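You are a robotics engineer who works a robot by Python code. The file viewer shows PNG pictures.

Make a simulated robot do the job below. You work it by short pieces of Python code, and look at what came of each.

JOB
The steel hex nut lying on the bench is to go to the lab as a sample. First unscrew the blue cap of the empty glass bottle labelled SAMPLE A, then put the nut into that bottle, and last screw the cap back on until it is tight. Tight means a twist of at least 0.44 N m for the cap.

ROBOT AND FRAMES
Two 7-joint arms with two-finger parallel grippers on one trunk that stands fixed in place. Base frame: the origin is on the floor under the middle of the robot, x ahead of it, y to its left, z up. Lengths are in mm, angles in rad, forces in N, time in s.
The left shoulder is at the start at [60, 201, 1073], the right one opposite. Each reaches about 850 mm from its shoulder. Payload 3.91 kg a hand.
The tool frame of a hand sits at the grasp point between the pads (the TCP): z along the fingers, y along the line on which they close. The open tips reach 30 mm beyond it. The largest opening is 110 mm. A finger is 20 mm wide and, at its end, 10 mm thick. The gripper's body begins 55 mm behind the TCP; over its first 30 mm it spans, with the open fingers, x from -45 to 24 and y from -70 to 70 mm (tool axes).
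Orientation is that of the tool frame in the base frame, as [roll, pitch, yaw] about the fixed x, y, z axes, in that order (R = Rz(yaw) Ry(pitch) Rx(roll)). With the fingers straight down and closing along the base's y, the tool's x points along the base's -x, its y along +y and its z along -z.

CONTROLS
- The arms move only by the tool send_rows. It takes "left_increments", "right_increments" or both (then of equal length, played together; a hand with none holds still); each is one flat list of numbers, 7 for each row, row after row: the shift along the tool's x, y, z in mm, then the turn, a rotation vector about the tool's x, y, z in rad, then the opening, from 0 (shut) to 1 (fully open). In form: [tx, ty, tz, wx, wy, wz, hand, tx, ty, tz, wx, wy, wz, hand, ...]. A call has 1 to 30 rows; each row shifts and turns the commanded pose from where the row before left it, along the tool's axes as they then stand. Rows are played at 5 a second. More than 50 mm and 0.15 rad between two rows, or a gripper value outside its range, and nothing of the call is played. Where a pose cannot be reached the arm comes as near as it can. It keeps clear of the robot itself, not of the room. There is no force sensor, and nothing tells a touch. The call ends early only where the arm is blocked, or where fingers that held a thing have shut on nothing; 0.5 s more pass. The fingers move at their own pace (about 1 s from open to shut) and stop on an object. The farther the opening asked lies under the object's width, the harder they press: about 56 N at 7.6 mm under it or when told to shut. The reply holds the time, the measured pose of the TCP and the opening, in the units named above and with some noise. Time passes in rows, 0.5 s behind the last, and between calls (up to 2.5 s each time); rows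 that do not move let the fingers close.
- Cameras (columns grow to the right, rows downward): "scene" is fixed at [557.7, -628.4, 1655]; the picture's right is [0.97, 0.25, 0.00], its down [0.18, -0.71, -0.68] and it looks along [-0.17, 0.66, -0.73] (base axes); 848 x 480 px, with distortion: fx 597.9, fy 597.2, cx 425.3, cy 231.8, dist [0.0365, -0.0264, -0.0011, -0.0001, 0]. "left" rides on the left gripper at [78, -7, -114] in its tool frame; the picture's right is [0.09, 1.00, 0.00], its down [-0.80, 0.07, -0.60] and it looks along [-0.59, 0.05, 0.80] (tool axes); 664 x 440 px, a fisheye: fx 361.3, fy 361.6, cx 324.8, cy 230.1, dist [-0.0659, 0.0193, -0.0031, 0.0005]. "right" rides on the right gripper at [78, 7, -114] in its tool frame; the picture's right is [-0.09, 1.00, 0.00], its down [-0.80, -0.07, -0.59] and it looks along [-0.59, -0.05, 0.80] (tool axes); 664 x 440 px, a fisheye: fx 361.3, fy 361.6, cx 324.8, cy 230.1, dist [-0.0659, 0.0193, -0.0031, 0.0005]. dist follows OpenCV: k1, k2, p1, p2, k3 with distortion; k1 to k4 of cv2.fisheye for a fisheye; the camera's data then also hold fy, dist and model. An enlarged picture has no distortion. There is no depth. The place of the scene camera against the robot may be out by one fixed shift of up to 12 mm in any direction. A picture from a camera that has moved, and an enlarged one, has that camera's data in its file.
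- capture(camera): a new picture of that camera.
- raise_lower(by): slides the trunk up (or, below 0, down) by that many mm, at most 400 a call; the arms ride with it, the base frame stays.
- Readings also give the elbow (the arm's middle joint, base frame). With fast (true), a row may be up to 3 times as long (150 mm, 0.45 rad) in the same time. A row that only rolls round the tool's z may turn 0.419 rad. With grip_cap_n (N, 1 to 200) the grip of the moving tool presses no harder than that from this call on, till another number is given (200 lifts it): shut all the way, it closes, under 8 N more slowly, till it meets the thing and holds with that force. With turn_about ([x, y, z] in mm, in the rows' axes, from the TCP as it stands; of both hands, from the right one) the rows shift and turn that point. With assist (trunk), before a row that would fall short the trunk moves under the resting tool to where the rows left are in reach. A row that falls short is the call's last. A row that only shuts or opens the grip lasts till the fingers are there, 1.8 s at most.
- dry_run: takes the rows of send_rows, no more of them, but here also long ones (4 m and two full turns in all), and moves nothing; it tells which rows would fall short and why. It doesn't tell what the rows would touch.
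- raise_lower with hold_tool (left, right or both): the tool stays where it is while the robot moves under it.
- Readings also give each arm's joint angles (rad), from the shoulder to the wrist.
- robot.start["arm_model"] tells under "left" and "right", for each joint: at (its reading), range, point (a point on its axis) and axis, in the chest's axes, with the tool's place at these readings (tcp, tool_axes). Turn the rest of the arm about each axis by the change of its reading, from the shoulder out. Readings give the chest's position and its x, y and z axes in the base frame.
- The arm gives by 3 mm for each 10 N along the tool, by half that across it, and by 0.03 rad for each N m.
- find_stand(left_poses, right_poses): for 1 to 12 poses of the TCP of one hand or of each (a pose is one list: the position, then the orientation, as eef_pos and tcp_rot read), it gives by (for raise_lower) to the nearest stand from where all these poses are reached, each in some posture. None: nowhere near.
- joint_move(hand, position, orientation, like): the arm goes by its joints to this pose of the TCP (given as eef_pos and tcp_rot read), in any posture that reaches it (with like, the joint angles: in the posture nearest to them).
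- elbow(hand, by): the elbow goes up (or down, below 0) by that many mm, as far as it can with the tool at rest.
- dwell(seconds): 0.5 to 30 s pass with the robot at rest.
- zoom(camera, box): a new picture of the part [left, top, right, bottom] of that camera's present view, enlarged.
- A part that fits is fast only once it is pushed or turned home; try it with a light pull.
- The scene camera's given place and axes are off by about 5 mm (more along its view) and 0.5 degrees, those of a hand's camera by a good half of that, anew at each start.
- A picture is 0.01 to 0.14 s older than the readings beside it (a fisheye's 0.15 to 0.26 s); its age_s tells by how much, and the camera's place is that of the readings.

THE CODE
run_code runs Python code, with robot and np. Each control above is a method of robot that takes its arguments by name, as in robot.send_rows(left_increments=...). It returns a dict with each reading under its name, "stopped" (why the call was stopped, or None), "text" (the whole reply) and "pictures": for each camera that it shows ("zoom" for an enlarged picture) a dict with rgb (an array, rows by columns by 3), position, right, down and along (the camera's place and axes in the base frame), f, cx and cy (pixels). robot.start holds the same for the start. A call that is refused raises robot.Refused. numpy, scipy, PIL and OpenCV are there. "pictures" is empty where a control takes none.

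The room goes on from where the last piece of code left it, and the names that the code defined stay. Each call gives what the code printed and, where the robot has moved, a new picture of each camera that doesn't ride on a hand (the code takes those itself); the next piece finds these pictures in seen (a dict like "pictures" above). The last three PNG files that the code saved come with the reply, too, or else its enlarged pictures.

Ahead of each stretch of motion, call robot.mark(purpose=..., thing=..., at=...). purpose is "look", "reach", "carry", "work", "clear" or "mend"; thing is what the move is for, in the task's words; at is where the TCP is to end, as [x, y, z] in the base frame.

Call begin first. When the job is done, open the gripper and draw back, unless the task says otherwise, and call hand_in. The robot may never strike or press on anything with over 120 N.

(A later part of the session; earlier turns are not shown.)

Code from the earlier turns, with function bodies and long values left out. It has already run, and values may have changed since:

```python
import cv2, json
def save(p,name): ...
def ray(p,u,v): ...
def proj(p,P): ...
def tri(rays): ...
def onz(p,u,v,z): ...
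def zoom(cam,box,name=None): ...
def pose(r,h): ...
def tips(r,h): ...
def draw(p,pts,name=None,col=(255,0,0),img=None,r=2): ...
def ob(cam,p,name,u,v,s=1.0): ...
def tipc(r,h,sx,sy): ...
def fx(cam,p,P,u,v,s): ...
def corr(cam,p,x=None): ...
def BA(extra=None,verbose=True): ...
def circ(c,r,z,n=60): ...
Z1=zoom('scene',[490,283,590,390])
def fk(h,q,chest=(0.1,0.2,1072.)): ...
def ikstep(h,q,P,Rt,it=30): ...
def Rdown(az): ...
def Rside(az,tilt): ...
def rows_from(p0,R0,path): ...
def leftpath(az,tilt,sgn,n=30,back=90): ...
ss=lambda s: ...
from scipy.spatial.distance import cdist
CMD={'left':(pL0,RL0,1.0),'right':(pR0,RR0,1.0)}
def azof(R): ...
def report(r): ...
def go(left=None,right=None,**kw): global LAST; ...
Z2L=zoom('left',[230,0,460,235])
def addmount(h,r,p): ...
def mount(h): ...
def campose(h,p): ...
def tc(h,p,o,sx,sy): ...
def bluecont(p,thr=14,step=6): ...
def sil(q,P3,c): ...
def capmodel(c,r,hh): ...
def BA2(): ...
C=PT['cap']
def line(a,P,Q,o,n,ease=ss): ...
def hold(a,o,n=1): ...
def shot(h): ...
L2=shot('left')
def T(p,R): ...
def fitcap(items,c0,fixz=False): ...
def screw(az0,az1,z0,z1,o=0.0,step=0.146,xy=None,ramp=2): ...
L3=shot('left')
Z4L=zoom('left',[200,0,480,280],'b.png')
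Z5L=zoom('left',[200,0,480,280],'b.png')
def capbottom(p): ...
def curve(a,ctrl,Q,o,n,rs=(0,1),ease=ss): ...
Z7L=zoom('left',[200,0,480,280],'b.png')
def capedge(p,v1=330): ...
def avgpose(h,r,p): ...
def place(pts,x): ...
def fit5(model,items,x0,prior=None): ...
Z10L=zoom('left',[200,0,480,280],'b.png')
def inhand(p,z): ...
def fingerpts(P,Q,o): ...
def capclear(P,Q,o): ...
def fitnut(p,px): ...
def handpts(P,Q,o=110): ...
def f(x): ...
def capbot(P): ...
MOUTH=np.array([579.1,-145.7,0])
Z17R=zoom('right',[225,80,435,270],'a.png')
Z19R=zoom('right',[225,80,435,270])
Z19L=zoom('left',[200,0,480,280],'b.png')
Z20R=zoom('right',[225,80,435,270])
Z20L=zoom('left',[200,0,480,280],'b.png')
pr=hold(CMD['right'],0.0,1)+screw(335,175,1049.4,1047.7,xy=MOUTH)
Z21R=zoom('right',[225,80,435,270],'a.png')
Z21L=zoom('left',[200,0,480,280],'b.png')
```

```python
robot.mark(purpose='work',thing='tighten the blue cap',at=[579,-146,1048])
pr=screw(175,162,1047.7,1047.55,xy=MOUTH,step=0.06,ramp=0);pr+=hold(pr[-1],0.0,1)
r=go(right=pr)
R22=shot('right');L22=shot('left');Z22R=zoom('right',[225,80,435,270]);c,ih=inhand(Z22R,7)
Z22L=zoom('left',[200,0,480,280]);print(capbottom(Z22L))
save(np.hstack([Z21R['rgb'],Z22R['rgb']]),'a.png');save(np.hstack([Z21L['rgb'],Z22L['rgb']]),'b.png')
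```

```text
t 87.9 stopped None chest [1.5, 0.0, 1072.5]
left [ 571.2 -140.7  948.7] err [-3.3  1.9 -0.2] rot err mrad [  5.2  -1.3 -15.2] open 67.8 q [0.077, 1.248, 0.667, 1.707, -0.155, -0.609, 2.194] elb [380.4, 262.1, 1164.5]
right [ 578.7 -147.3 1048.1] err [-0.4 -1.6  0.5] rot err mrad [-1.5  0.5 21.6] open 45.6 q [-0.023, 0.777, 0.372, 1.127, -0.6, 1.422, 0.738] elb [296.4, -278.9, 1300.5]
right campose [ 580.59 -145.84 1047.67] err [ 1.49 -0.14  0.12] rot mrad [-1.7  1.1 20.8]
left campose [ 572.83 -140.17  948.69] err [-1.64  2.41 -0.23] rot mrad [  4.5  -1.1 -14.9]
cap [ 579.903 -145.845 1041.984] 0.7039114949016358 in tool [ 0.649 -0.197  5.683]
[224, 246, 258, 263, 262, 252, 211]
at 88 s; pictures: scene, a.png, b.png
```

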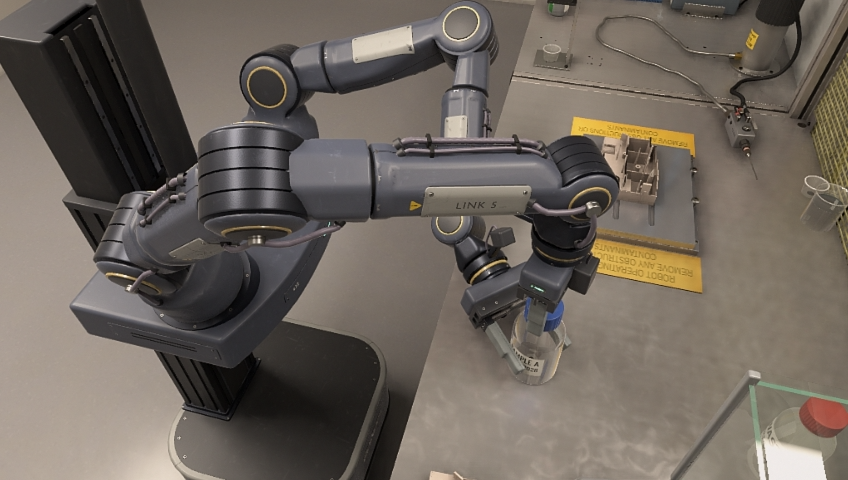

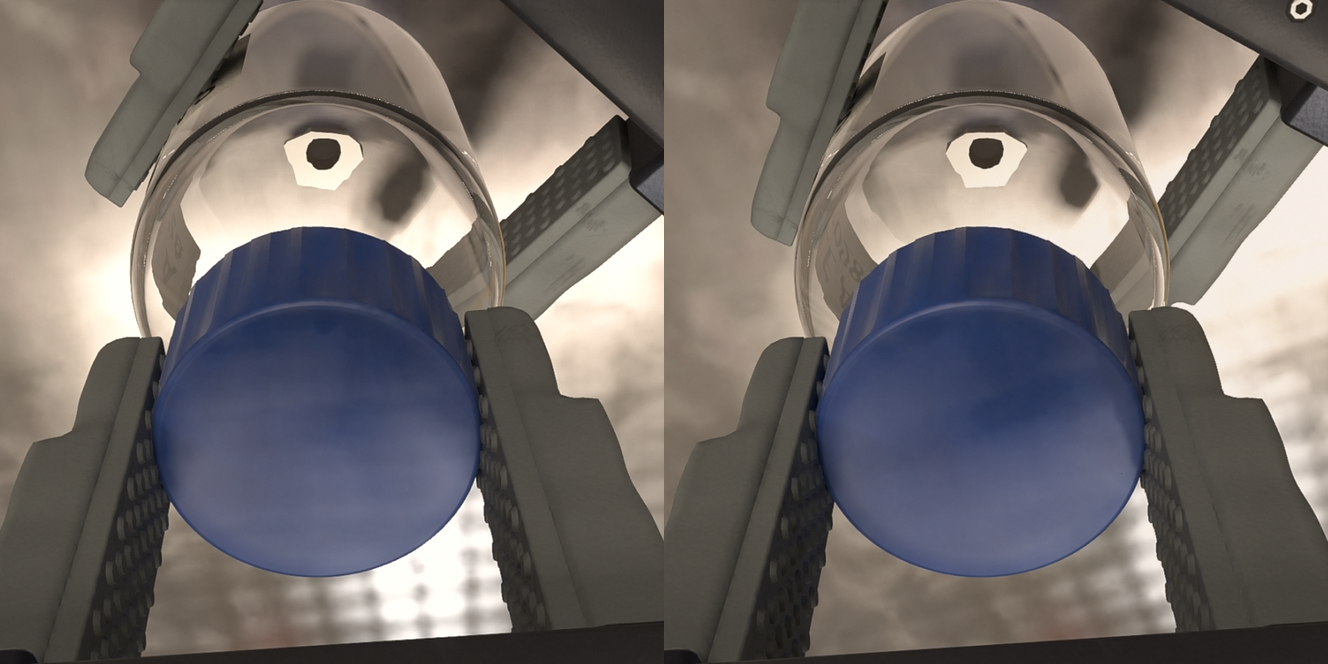

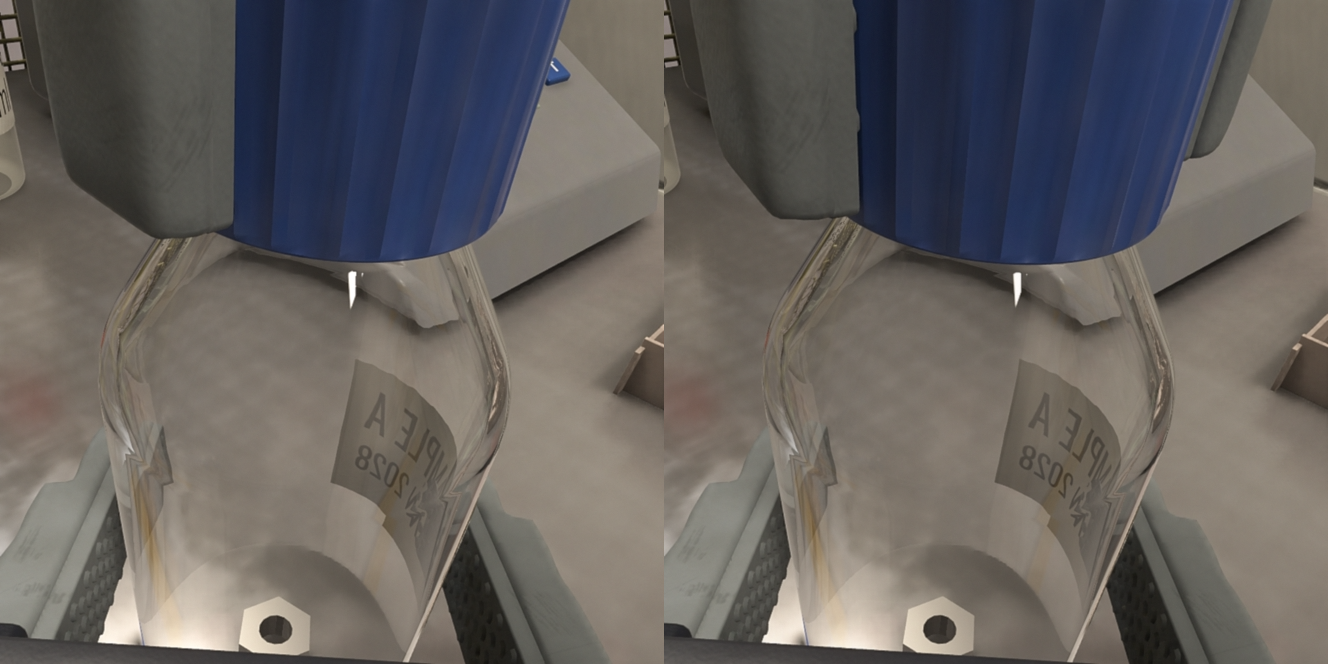

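```python
robot.mark(purpose='work',thing='tighten the blue cap',at=[579,-146,1048])
pr=screw(162,156,1047.55,1047.5,xy=MOUTH,step=0.06,ramp=0);pr+=hold(pr[-1],0.0,2)
r=go(right=pr)
R23=shot('right');L23=shot('left');Z23R=zoom('right',[225,80,435,270]);c,ih=inhand(Z23R,7)
Z23L=zoom('left',[200,0,480,280]);print(capbottom(Z23L))
save(np.hstack([Z22R['rgb'],Z23R['rgb']]),'a.png');save(np.hstack([Z22L['rgb'],Z23L['rgb']]),'b.png')
```

```text
t 88.7 stopped None chest [2.1, -1.5, 1073.3]
left [ 571.6 -140.6  948.7] err [-2.9  2.  -0.2] rot err mrad [  2.    2.1 -14.6] open 67.3 q [0.08, 1.251, 0.668, 1.703, -0.159, -0.609, 2.196] elb [378.5, 259.2, 1164.6]
right [ 579.  -147.1 1047.9] err [-0.1 -1.4  0.4] rot err mrad [-4.6  0.9 21.3] open 45.6 q [-0.019, 0.78, 0.382, 1.131, -0.611, 1.422, 0.85] elb [298.8, -279.2, 1303.7]
right campose [ 579.18 -145.38 1048.54] err [0.08 0.32 1.04] rot mrad [-3.6 -0.4 19.8]
left campose [ 572.94 -141.23  948.32] err [-1.53  1.34 -0.61] rot mrad [  3.6   3.1 -14.8]
cap [ 578.637 -145.382 1042.735] 0.9013966478220254 in tool [ 0.51  -0.198  5.802]
[228, 250, 263, 269, 268, 259, 226]
at 89 s; pictures: scene, a.png, b.png
```

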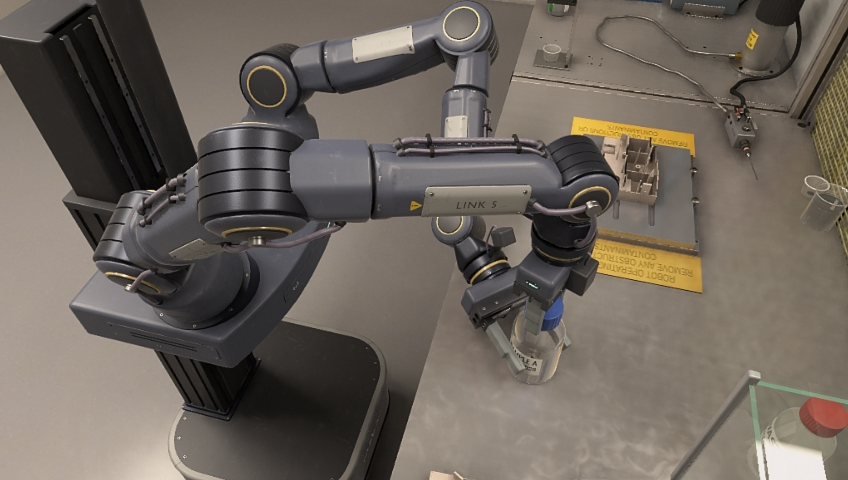

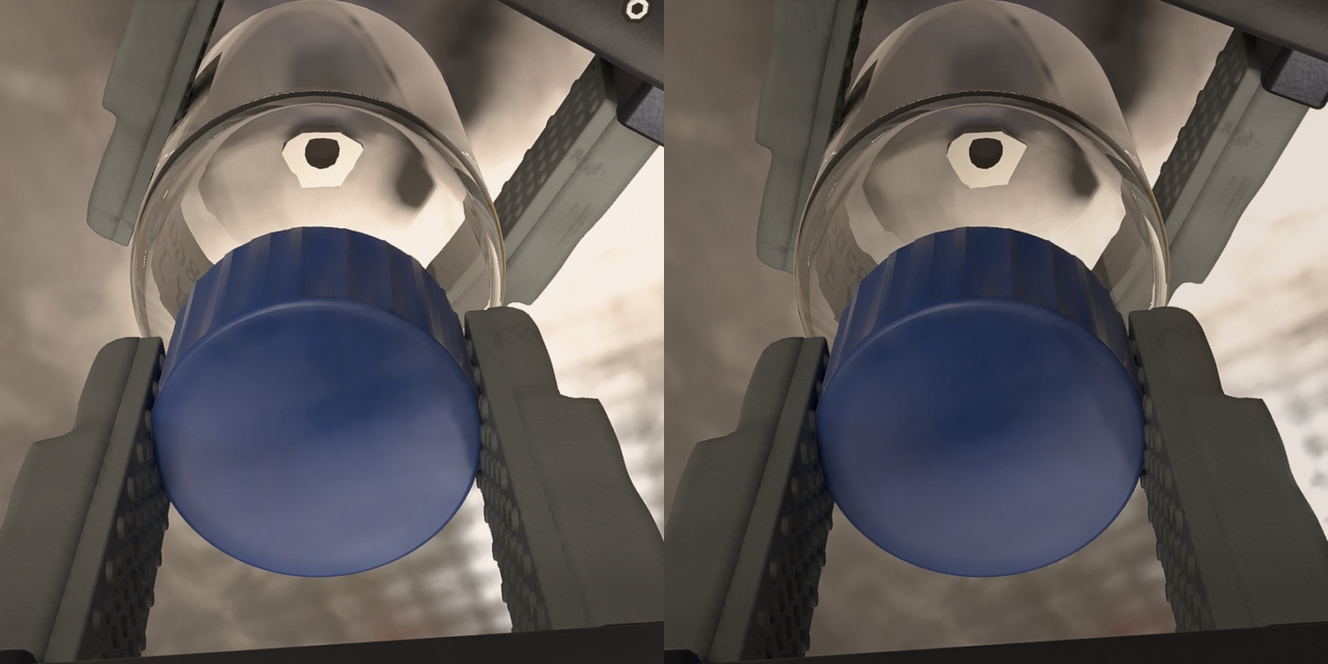

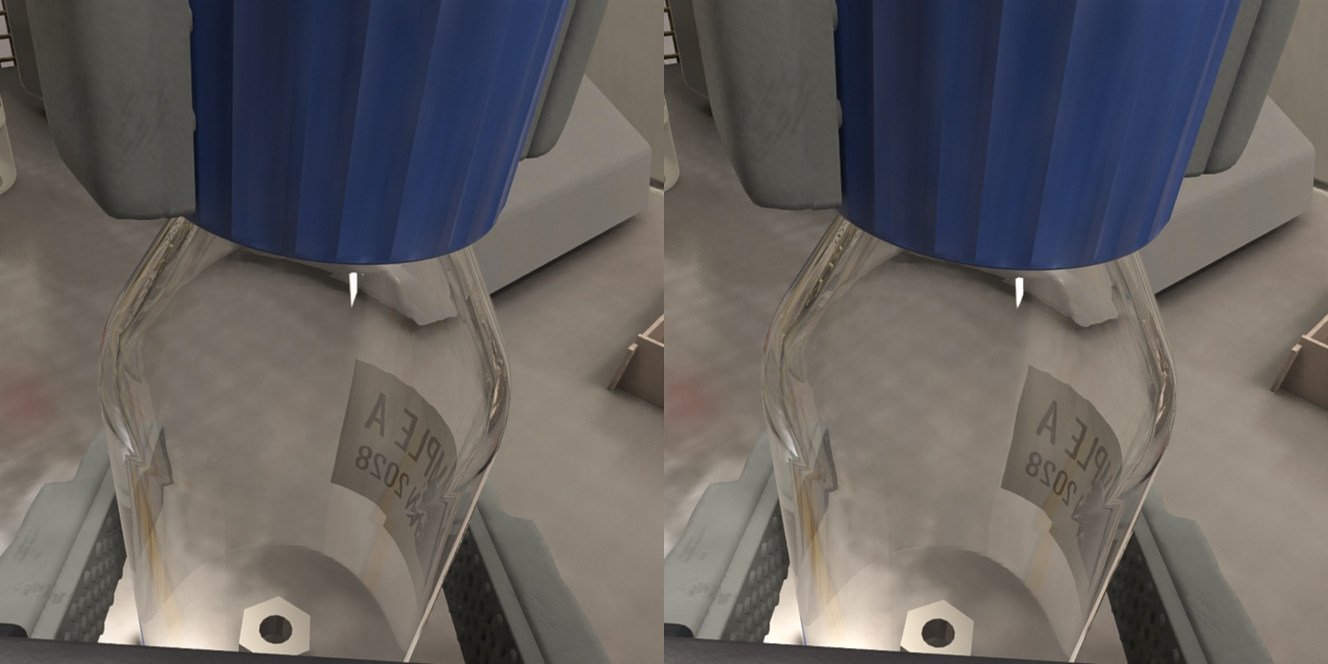

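```python
def subedge(p,us=range(300,440,4)):
    im=p['rgb'].astype(float);out=[]
    for u in us:
        col=im[:330,u-1:u+2].mean(1);b=col[:,2]-col[:,0];v=np.nonzero(b>12)[0].max()
        g=col[v-5:v+7,0];lo=g[:3].mean();hi=g[-3:].mean()
        out.append(v-5+np.clip((hi-g)/(hi-lo),0,1).sum())
    return np.mean(out)
def shift(pa,pb,box):
    l,t,rr,b=box;A=cv2.cvtColor(pa['rgb'],cv2.COLOR_RGB2GRAY).astype(np.float32);B=cv2.cvtColor(pb['rgb'],cv2.COLOR_RGB2GRAY).astype(np.float32)
    m=cv2.matchTemplate(B[t-20:b+20,l-20:rr+20],A[t:b,l:rr],cv2.TM_CCOEFF_NORMED);j,i=np.unravel_index(m.argmax(),m.shape)
    f=lambda a,b,c:(a-c)/(2*(a-2*b+c))
    try: return np.array([i-20+f(*m[j,i-1:i+2]),j-20+f(*m[j-1:j+2,i]),m.max()])
    except Exception: return None
for n,p in(('180',Z4L),('338',Z5L),('rest',Z7L),('rest2',Z10L),('22',Z19L),('255',Z20L),('414',Z21L),('425.6',Z22L),('now',Z23L)):
    print(n,round(subedge(p),2),'label',shift(Z10L,p,(340,385,415,480)),'shoulderL',shift(Z10L,p,(100,260,170,360)),'R',shift(Z10L,p,(470,330,515,430)))
print('first unscrew label shift',shift(L2,L3,(345,125,400,205)))
# cap height against the bottle's label in the scene camera
Z23S=zoom('scene',[490,283,590,390],'a.png')
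save(np.hstack([cv2.resize(p['rgb'][100:240,310:450],None,fx=4,fy=4,interpolation=cv2.INTER_CUBIC) for p in (L2,L3)]),'b.png')
```

```text
180 252.46 label [3.029 7.    0.948] shoulderL [-2.139  4.763  0.834] R [4.683 6.268 0.91 ]
338 236.73 label [3.053 6.983 0.959] shoulderL [-2.049  4.884  0.795] R [4.705 6.867 0.916]
rest 225.71 label [3.087 7.118 0.964] shoulderL [-2.045  4.843  0.807] R [4.676 6.039 0.907]
rest2 220.54 label [-0. -0.  1.] shoulderL [0. 0. 1.] R [-0.     0.001  1.   ]
22 222.28 label [0.148 0.101 0.98 ] shoulderL [0.02  0.091 0.962] R [0.211 0.038 0.972]
255 245.33 label [0.202 0.114 0.973] shoulderL [0.114 0.144 0.961] R [ 0.303 -0.089  0.956]
414 260.63 label [0.243 0.129 0.97 ] shoulderL [0.04 0.17 0.91] R [ 0.419 -0.267  0.931]
425.6 262.75 label [0.346 0.099 0.941] shoulderL [0.176 0.232 0.904] R [ 0.683 -0.897  0.913]
now 268.3 label [6.291 7.781 0.804] shoulderL [-0.83   5.24   0.719] R [2.759 3.268 0.868]
first unscrew label shift [0.072 0.006 0.985]
at 89 s; pictures: a.png, b.png
```

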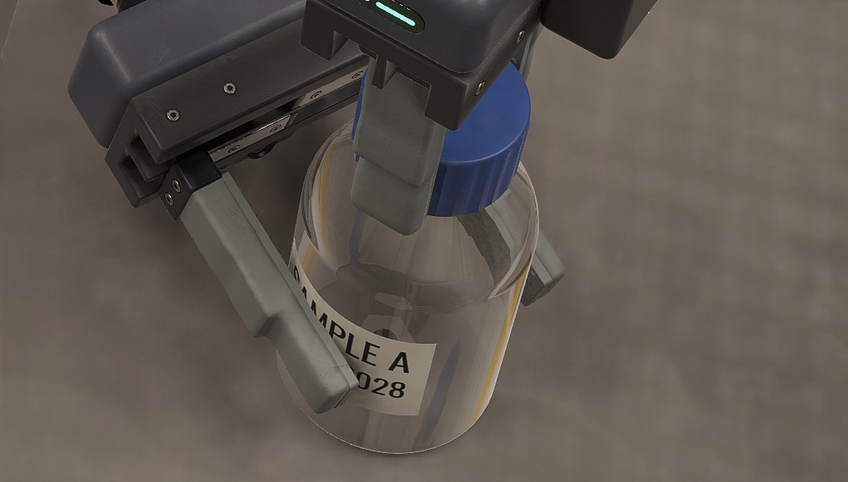

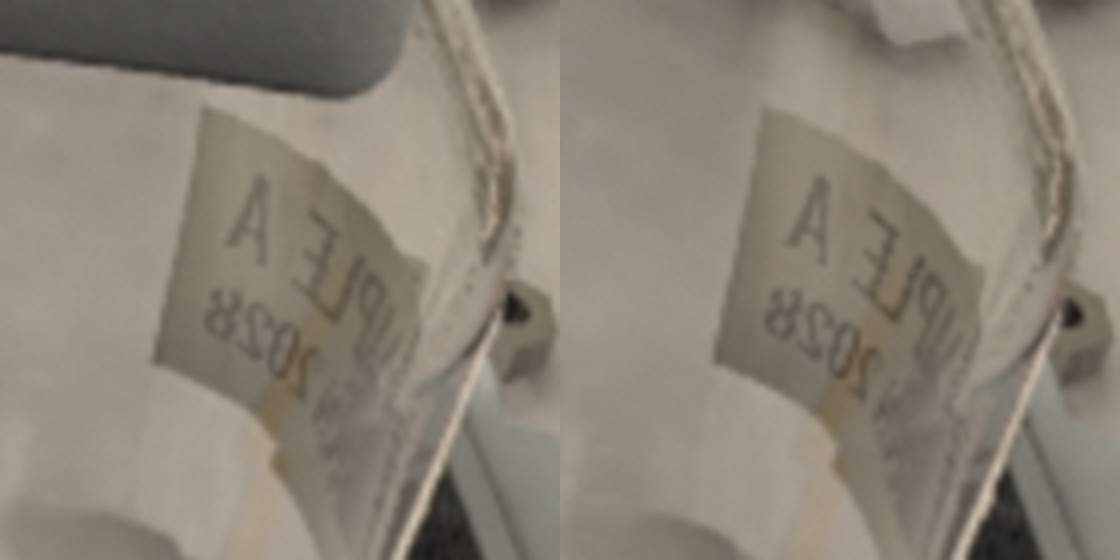

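```python
robot.mark(purpose='work',thing='tighten the blue cap',at=[579,-146,1047])
pr=screw(156,148,1047.5,1047.2,xy=MOUTH,step=0.05,ramp=0);pr+=hold(pr[-1],0.0,1)
r=go(right=pr)
R24=shot('right');L24=shot('left');Z24R=zoom('right',[225,80,435,270]);c,ih=inhand(Z24R,7)
Z24L=zoom('left',[200,0,480,280]);p=Z24L
print(round(subedge(p),2),'label',shift(Z23L,p,(345,390,420,485)),'shoulderL',shift(Z23L,p,(100,260,170,360)))
save(np.hstack([Z23R['rgb'],Z24R['rgb']]),'a.png');save(np.hstack([Z23L['rgb'],Z24L['rgb']]),'b.png')
```

```text
t 89.7 stopped None chest [2.1, -1.5, 1073.2]
left [ 572.  -140.1  948.4] err [-2.5  2.5 -0.5] rot err mrad [  1.6   2.4 -24.6] open 67.3 q [0.084, 1.251, 0.672, 1.702, -0.168, -0.597, 2.199] elb [380.7, 260.7, 1163.4]
right [ 579.3 -146.9 1047.9] err [ 0.2 -1.2  0.7] rot err mrad [-5.8  1.2 29.9] open 45.6 q [-0.033, 0.777, 0.354, 1.129, -0.592, 1.417, 0.972] elb [297.3, -274.2, 1302.0]
right campose [ 578.56 -146.28 1048.48] err [-0.54 -0.58  1.28] rot mrad [-4.1  2.5 28.2]
left campose [ 572.97 -140.45  948.92] err [-1.51  2.13 -0.01] rot mrad [  1.8   3.2 -22.5]
cap [ 577.935 -146.171 1042.72 ] 0.6618549062353623 in tool [ 0.597 -0.198  5.762]
269.3 label [0.52  0.36  0.964] shoulderL [ 1.195 -0.602  0.946]
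at 90 s; pictures: scene, a.png, b.png
```

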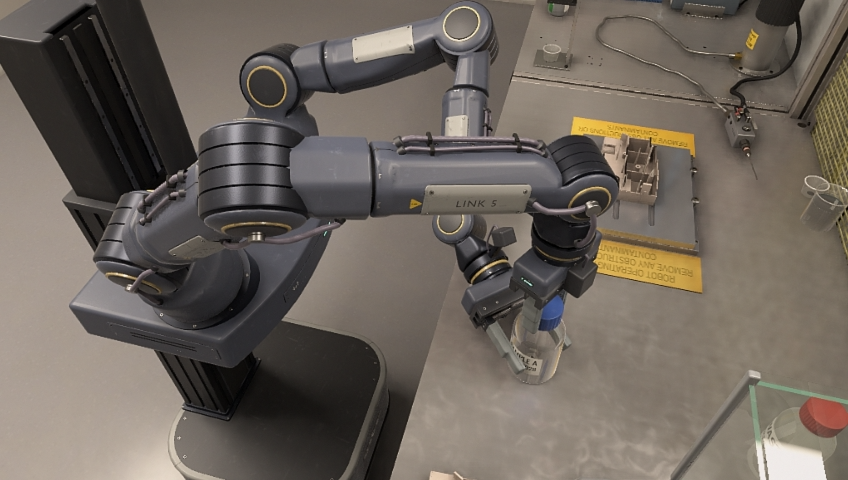

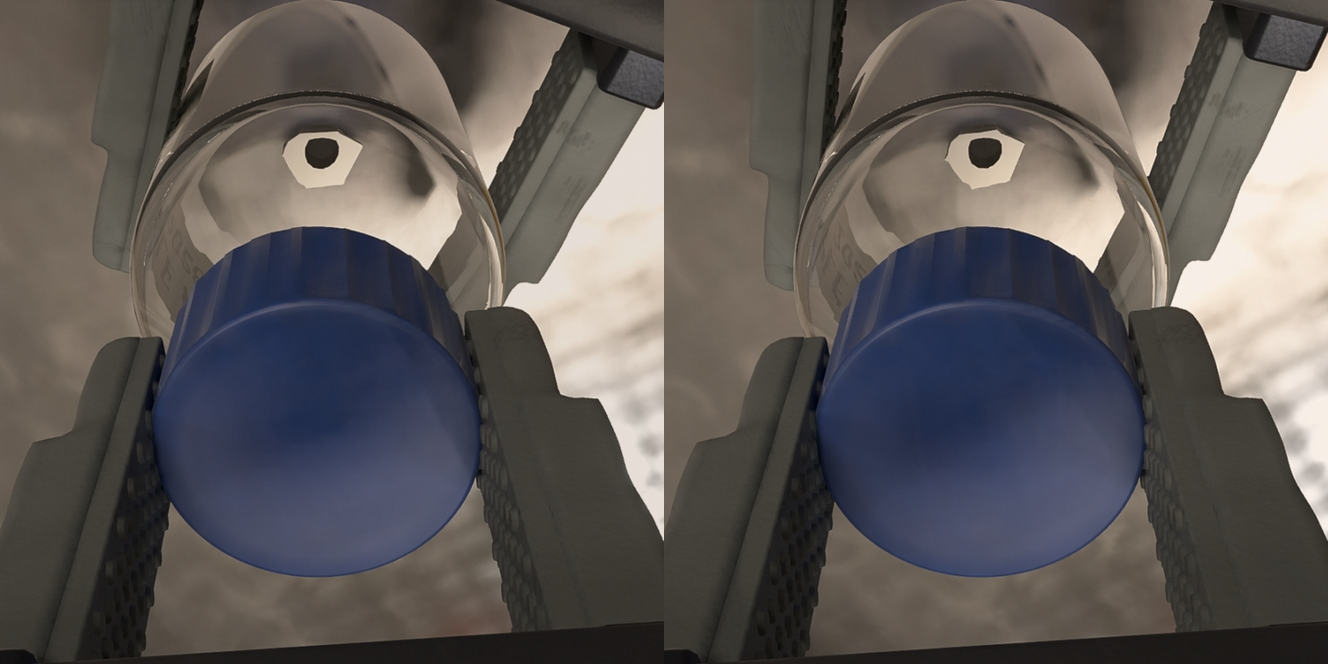

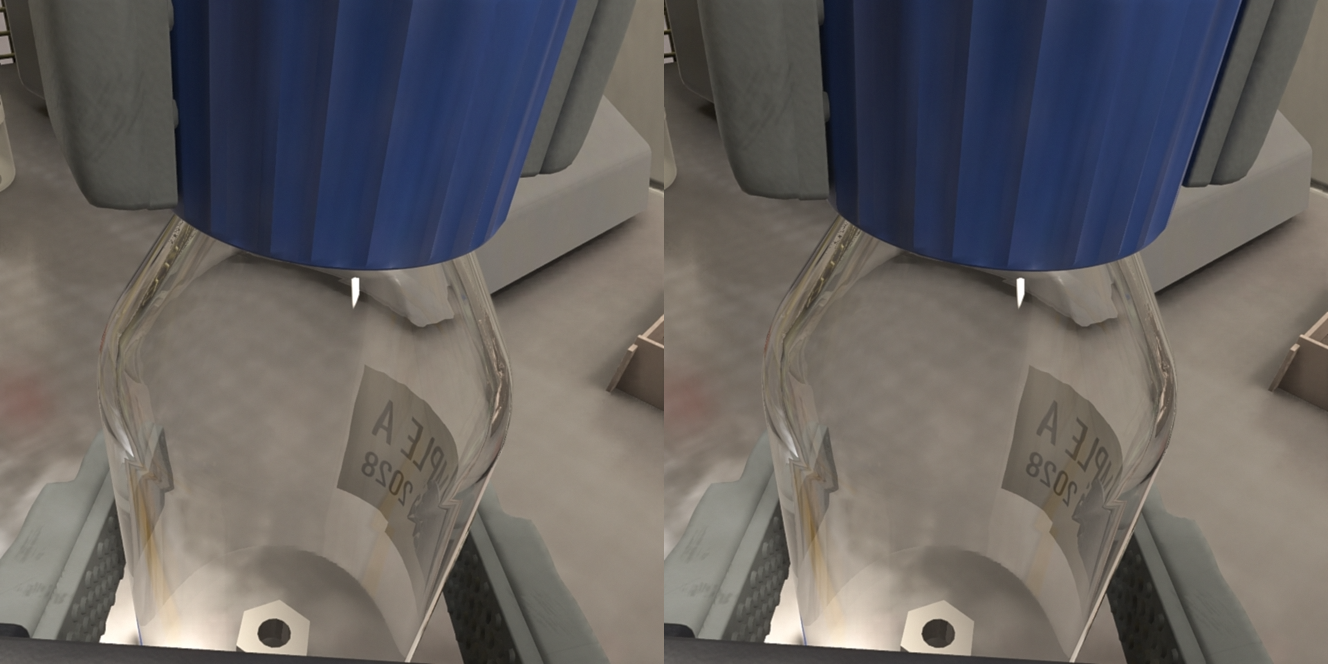

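```python
PR,QR,_=CMD['right'];PL,QL,_=CMD['left']
endR=PR+[-35,-25,125];endL=PL-QL[:,2]*115+[0,0,15]
pr=hold(CMD['right'],0.7,2)+curve(CMD['right'],[PR+[0,0,70],endR],QR,0.7,9)
pl=hold(CMD['left'],0.0,1)+hold(CMD['left'],1.0,1)+line(CMD['left'],endL,QL,1.0,9)
print(np.array([cdist(handpts(a[0],a[1],110),handpts(b[0],b[1],77)).min() for a,b in zip(pl,pr)]).round())
d=robot.dry_run(left_increments=rows_from(PL,QL,pl),right_increments=rows_from(PR,QR,pr));print(d['text'])
robot.mark(purpose='clear',thing='let go of the cap and the bottle',at=[float(x) for x in endR.round()])
if 'every row' in d['text']: r=go(pl,pr)
R25=shot('right');L25=shot('left')
E1=zoom('left',[230,0,460,235],'a.png');E2=zoom('scene',[490,283,590,390]);save(np.hstack([Z1['rgb'][:,220:620],E2['rgb'][:,220:620]]),'b.png');E3=zoom('right',[230,60,430,260],'c.png')
print('cap now',fitcap([('left',E1,bluecont(E1)),('scene',E2,bluecont(E2))],C),'at start',fitcap([('left',Z2L,bluecont(Z2L)),('scene',Z1,bluecont(Z1))],C))
```

```text
[ 47.  47.  51.  64.  83.  99. 116. 132. 147. 157. 161.]
every row is in reach
t 93.8 stopped None chest [3.0, -0.2, 1071.4]
left [496.6 -63.9 990.6] err [ 1.1 -0.1 -1.2] rot err mrad [3.9 1.5 5.1] open 109.6 q [0.248, 0.991, 0.721, 2.117, -0.12, -0.744, 2.213] elb [333.8, 328.8, 1223.1]
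right [ 543.7 -170.7 1170.5] err [-0.4  0.  -1.7] rot err mrad [-3.1  1.9  3.9] open 76.6 q [-0.086, 0.606, 0.36, 1.007, -0.531, 1.691, 0.925] elb [251.7, -281.8, 1337.4]
right campose [ 544.65 -170.74 1170.36] err [ 0.55 -0.04 -1.84] rot mrad [-3.8  1.2  1.8]
left campose [495.29 -63.21 990.09] err [-0.22  0.55 -1.72] rot mrad [4.9 3.7 5.4]
cap now (array([ 579.445, -143.931, 1040.683]), np.float64(0.6985981479071963)) at start (array([ 577.629, -144.815, 1041.352]), np.float64(0.6109157989190237))
at 94 s; pictures: scene, a.png, b.png, c.png
```

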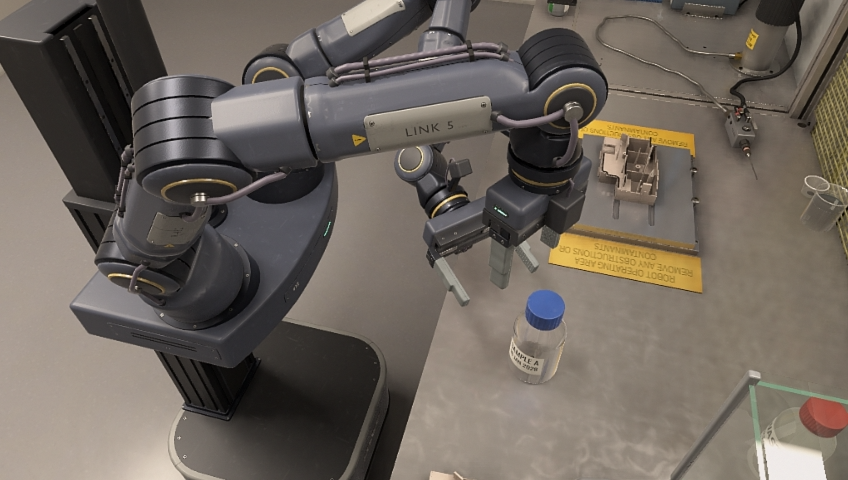

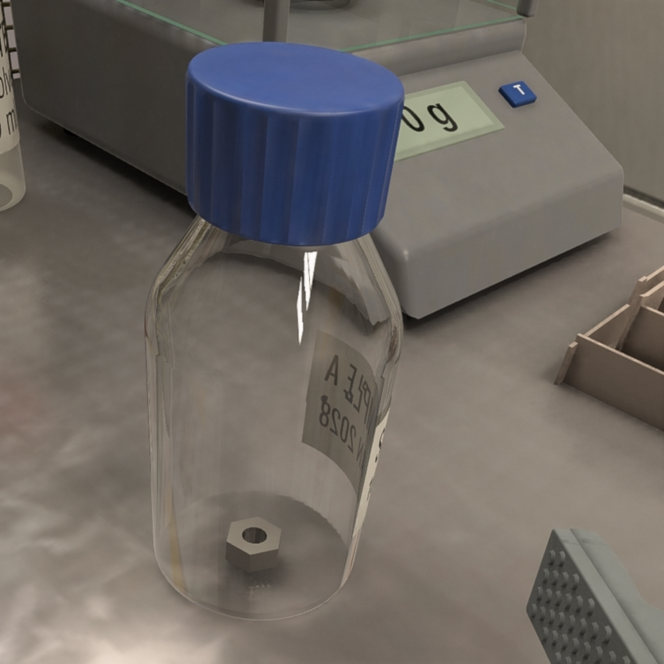

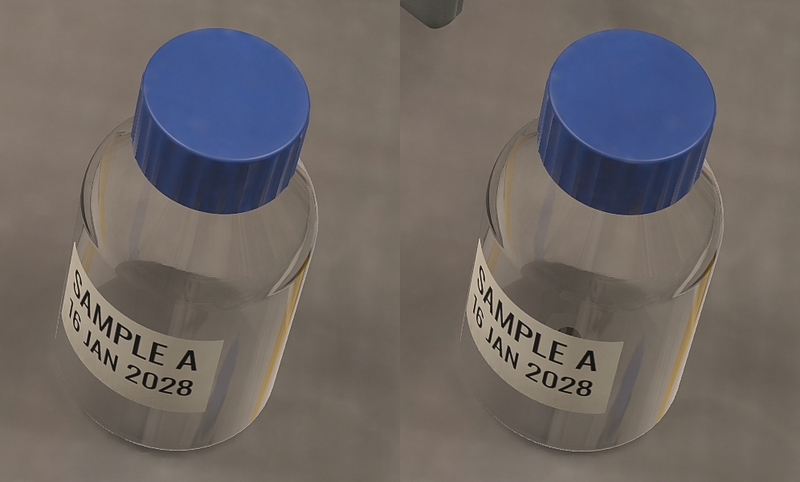

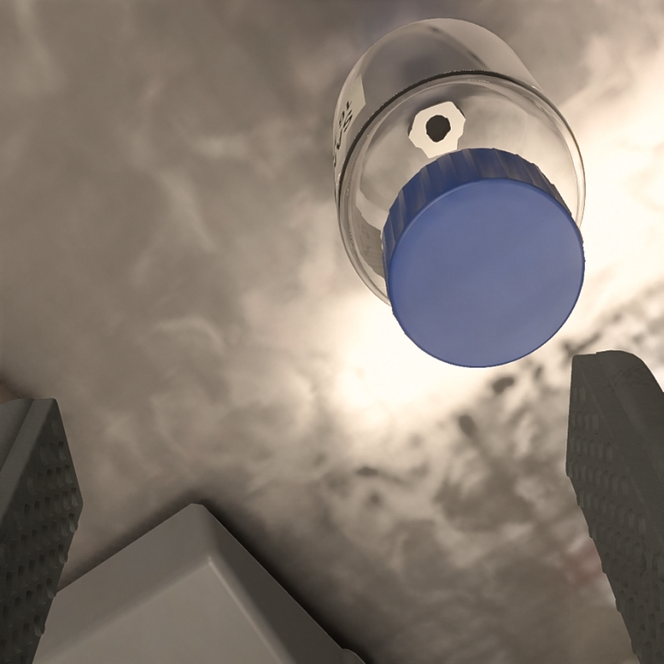

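Request:
hand_in()

```text
Handed in.
```

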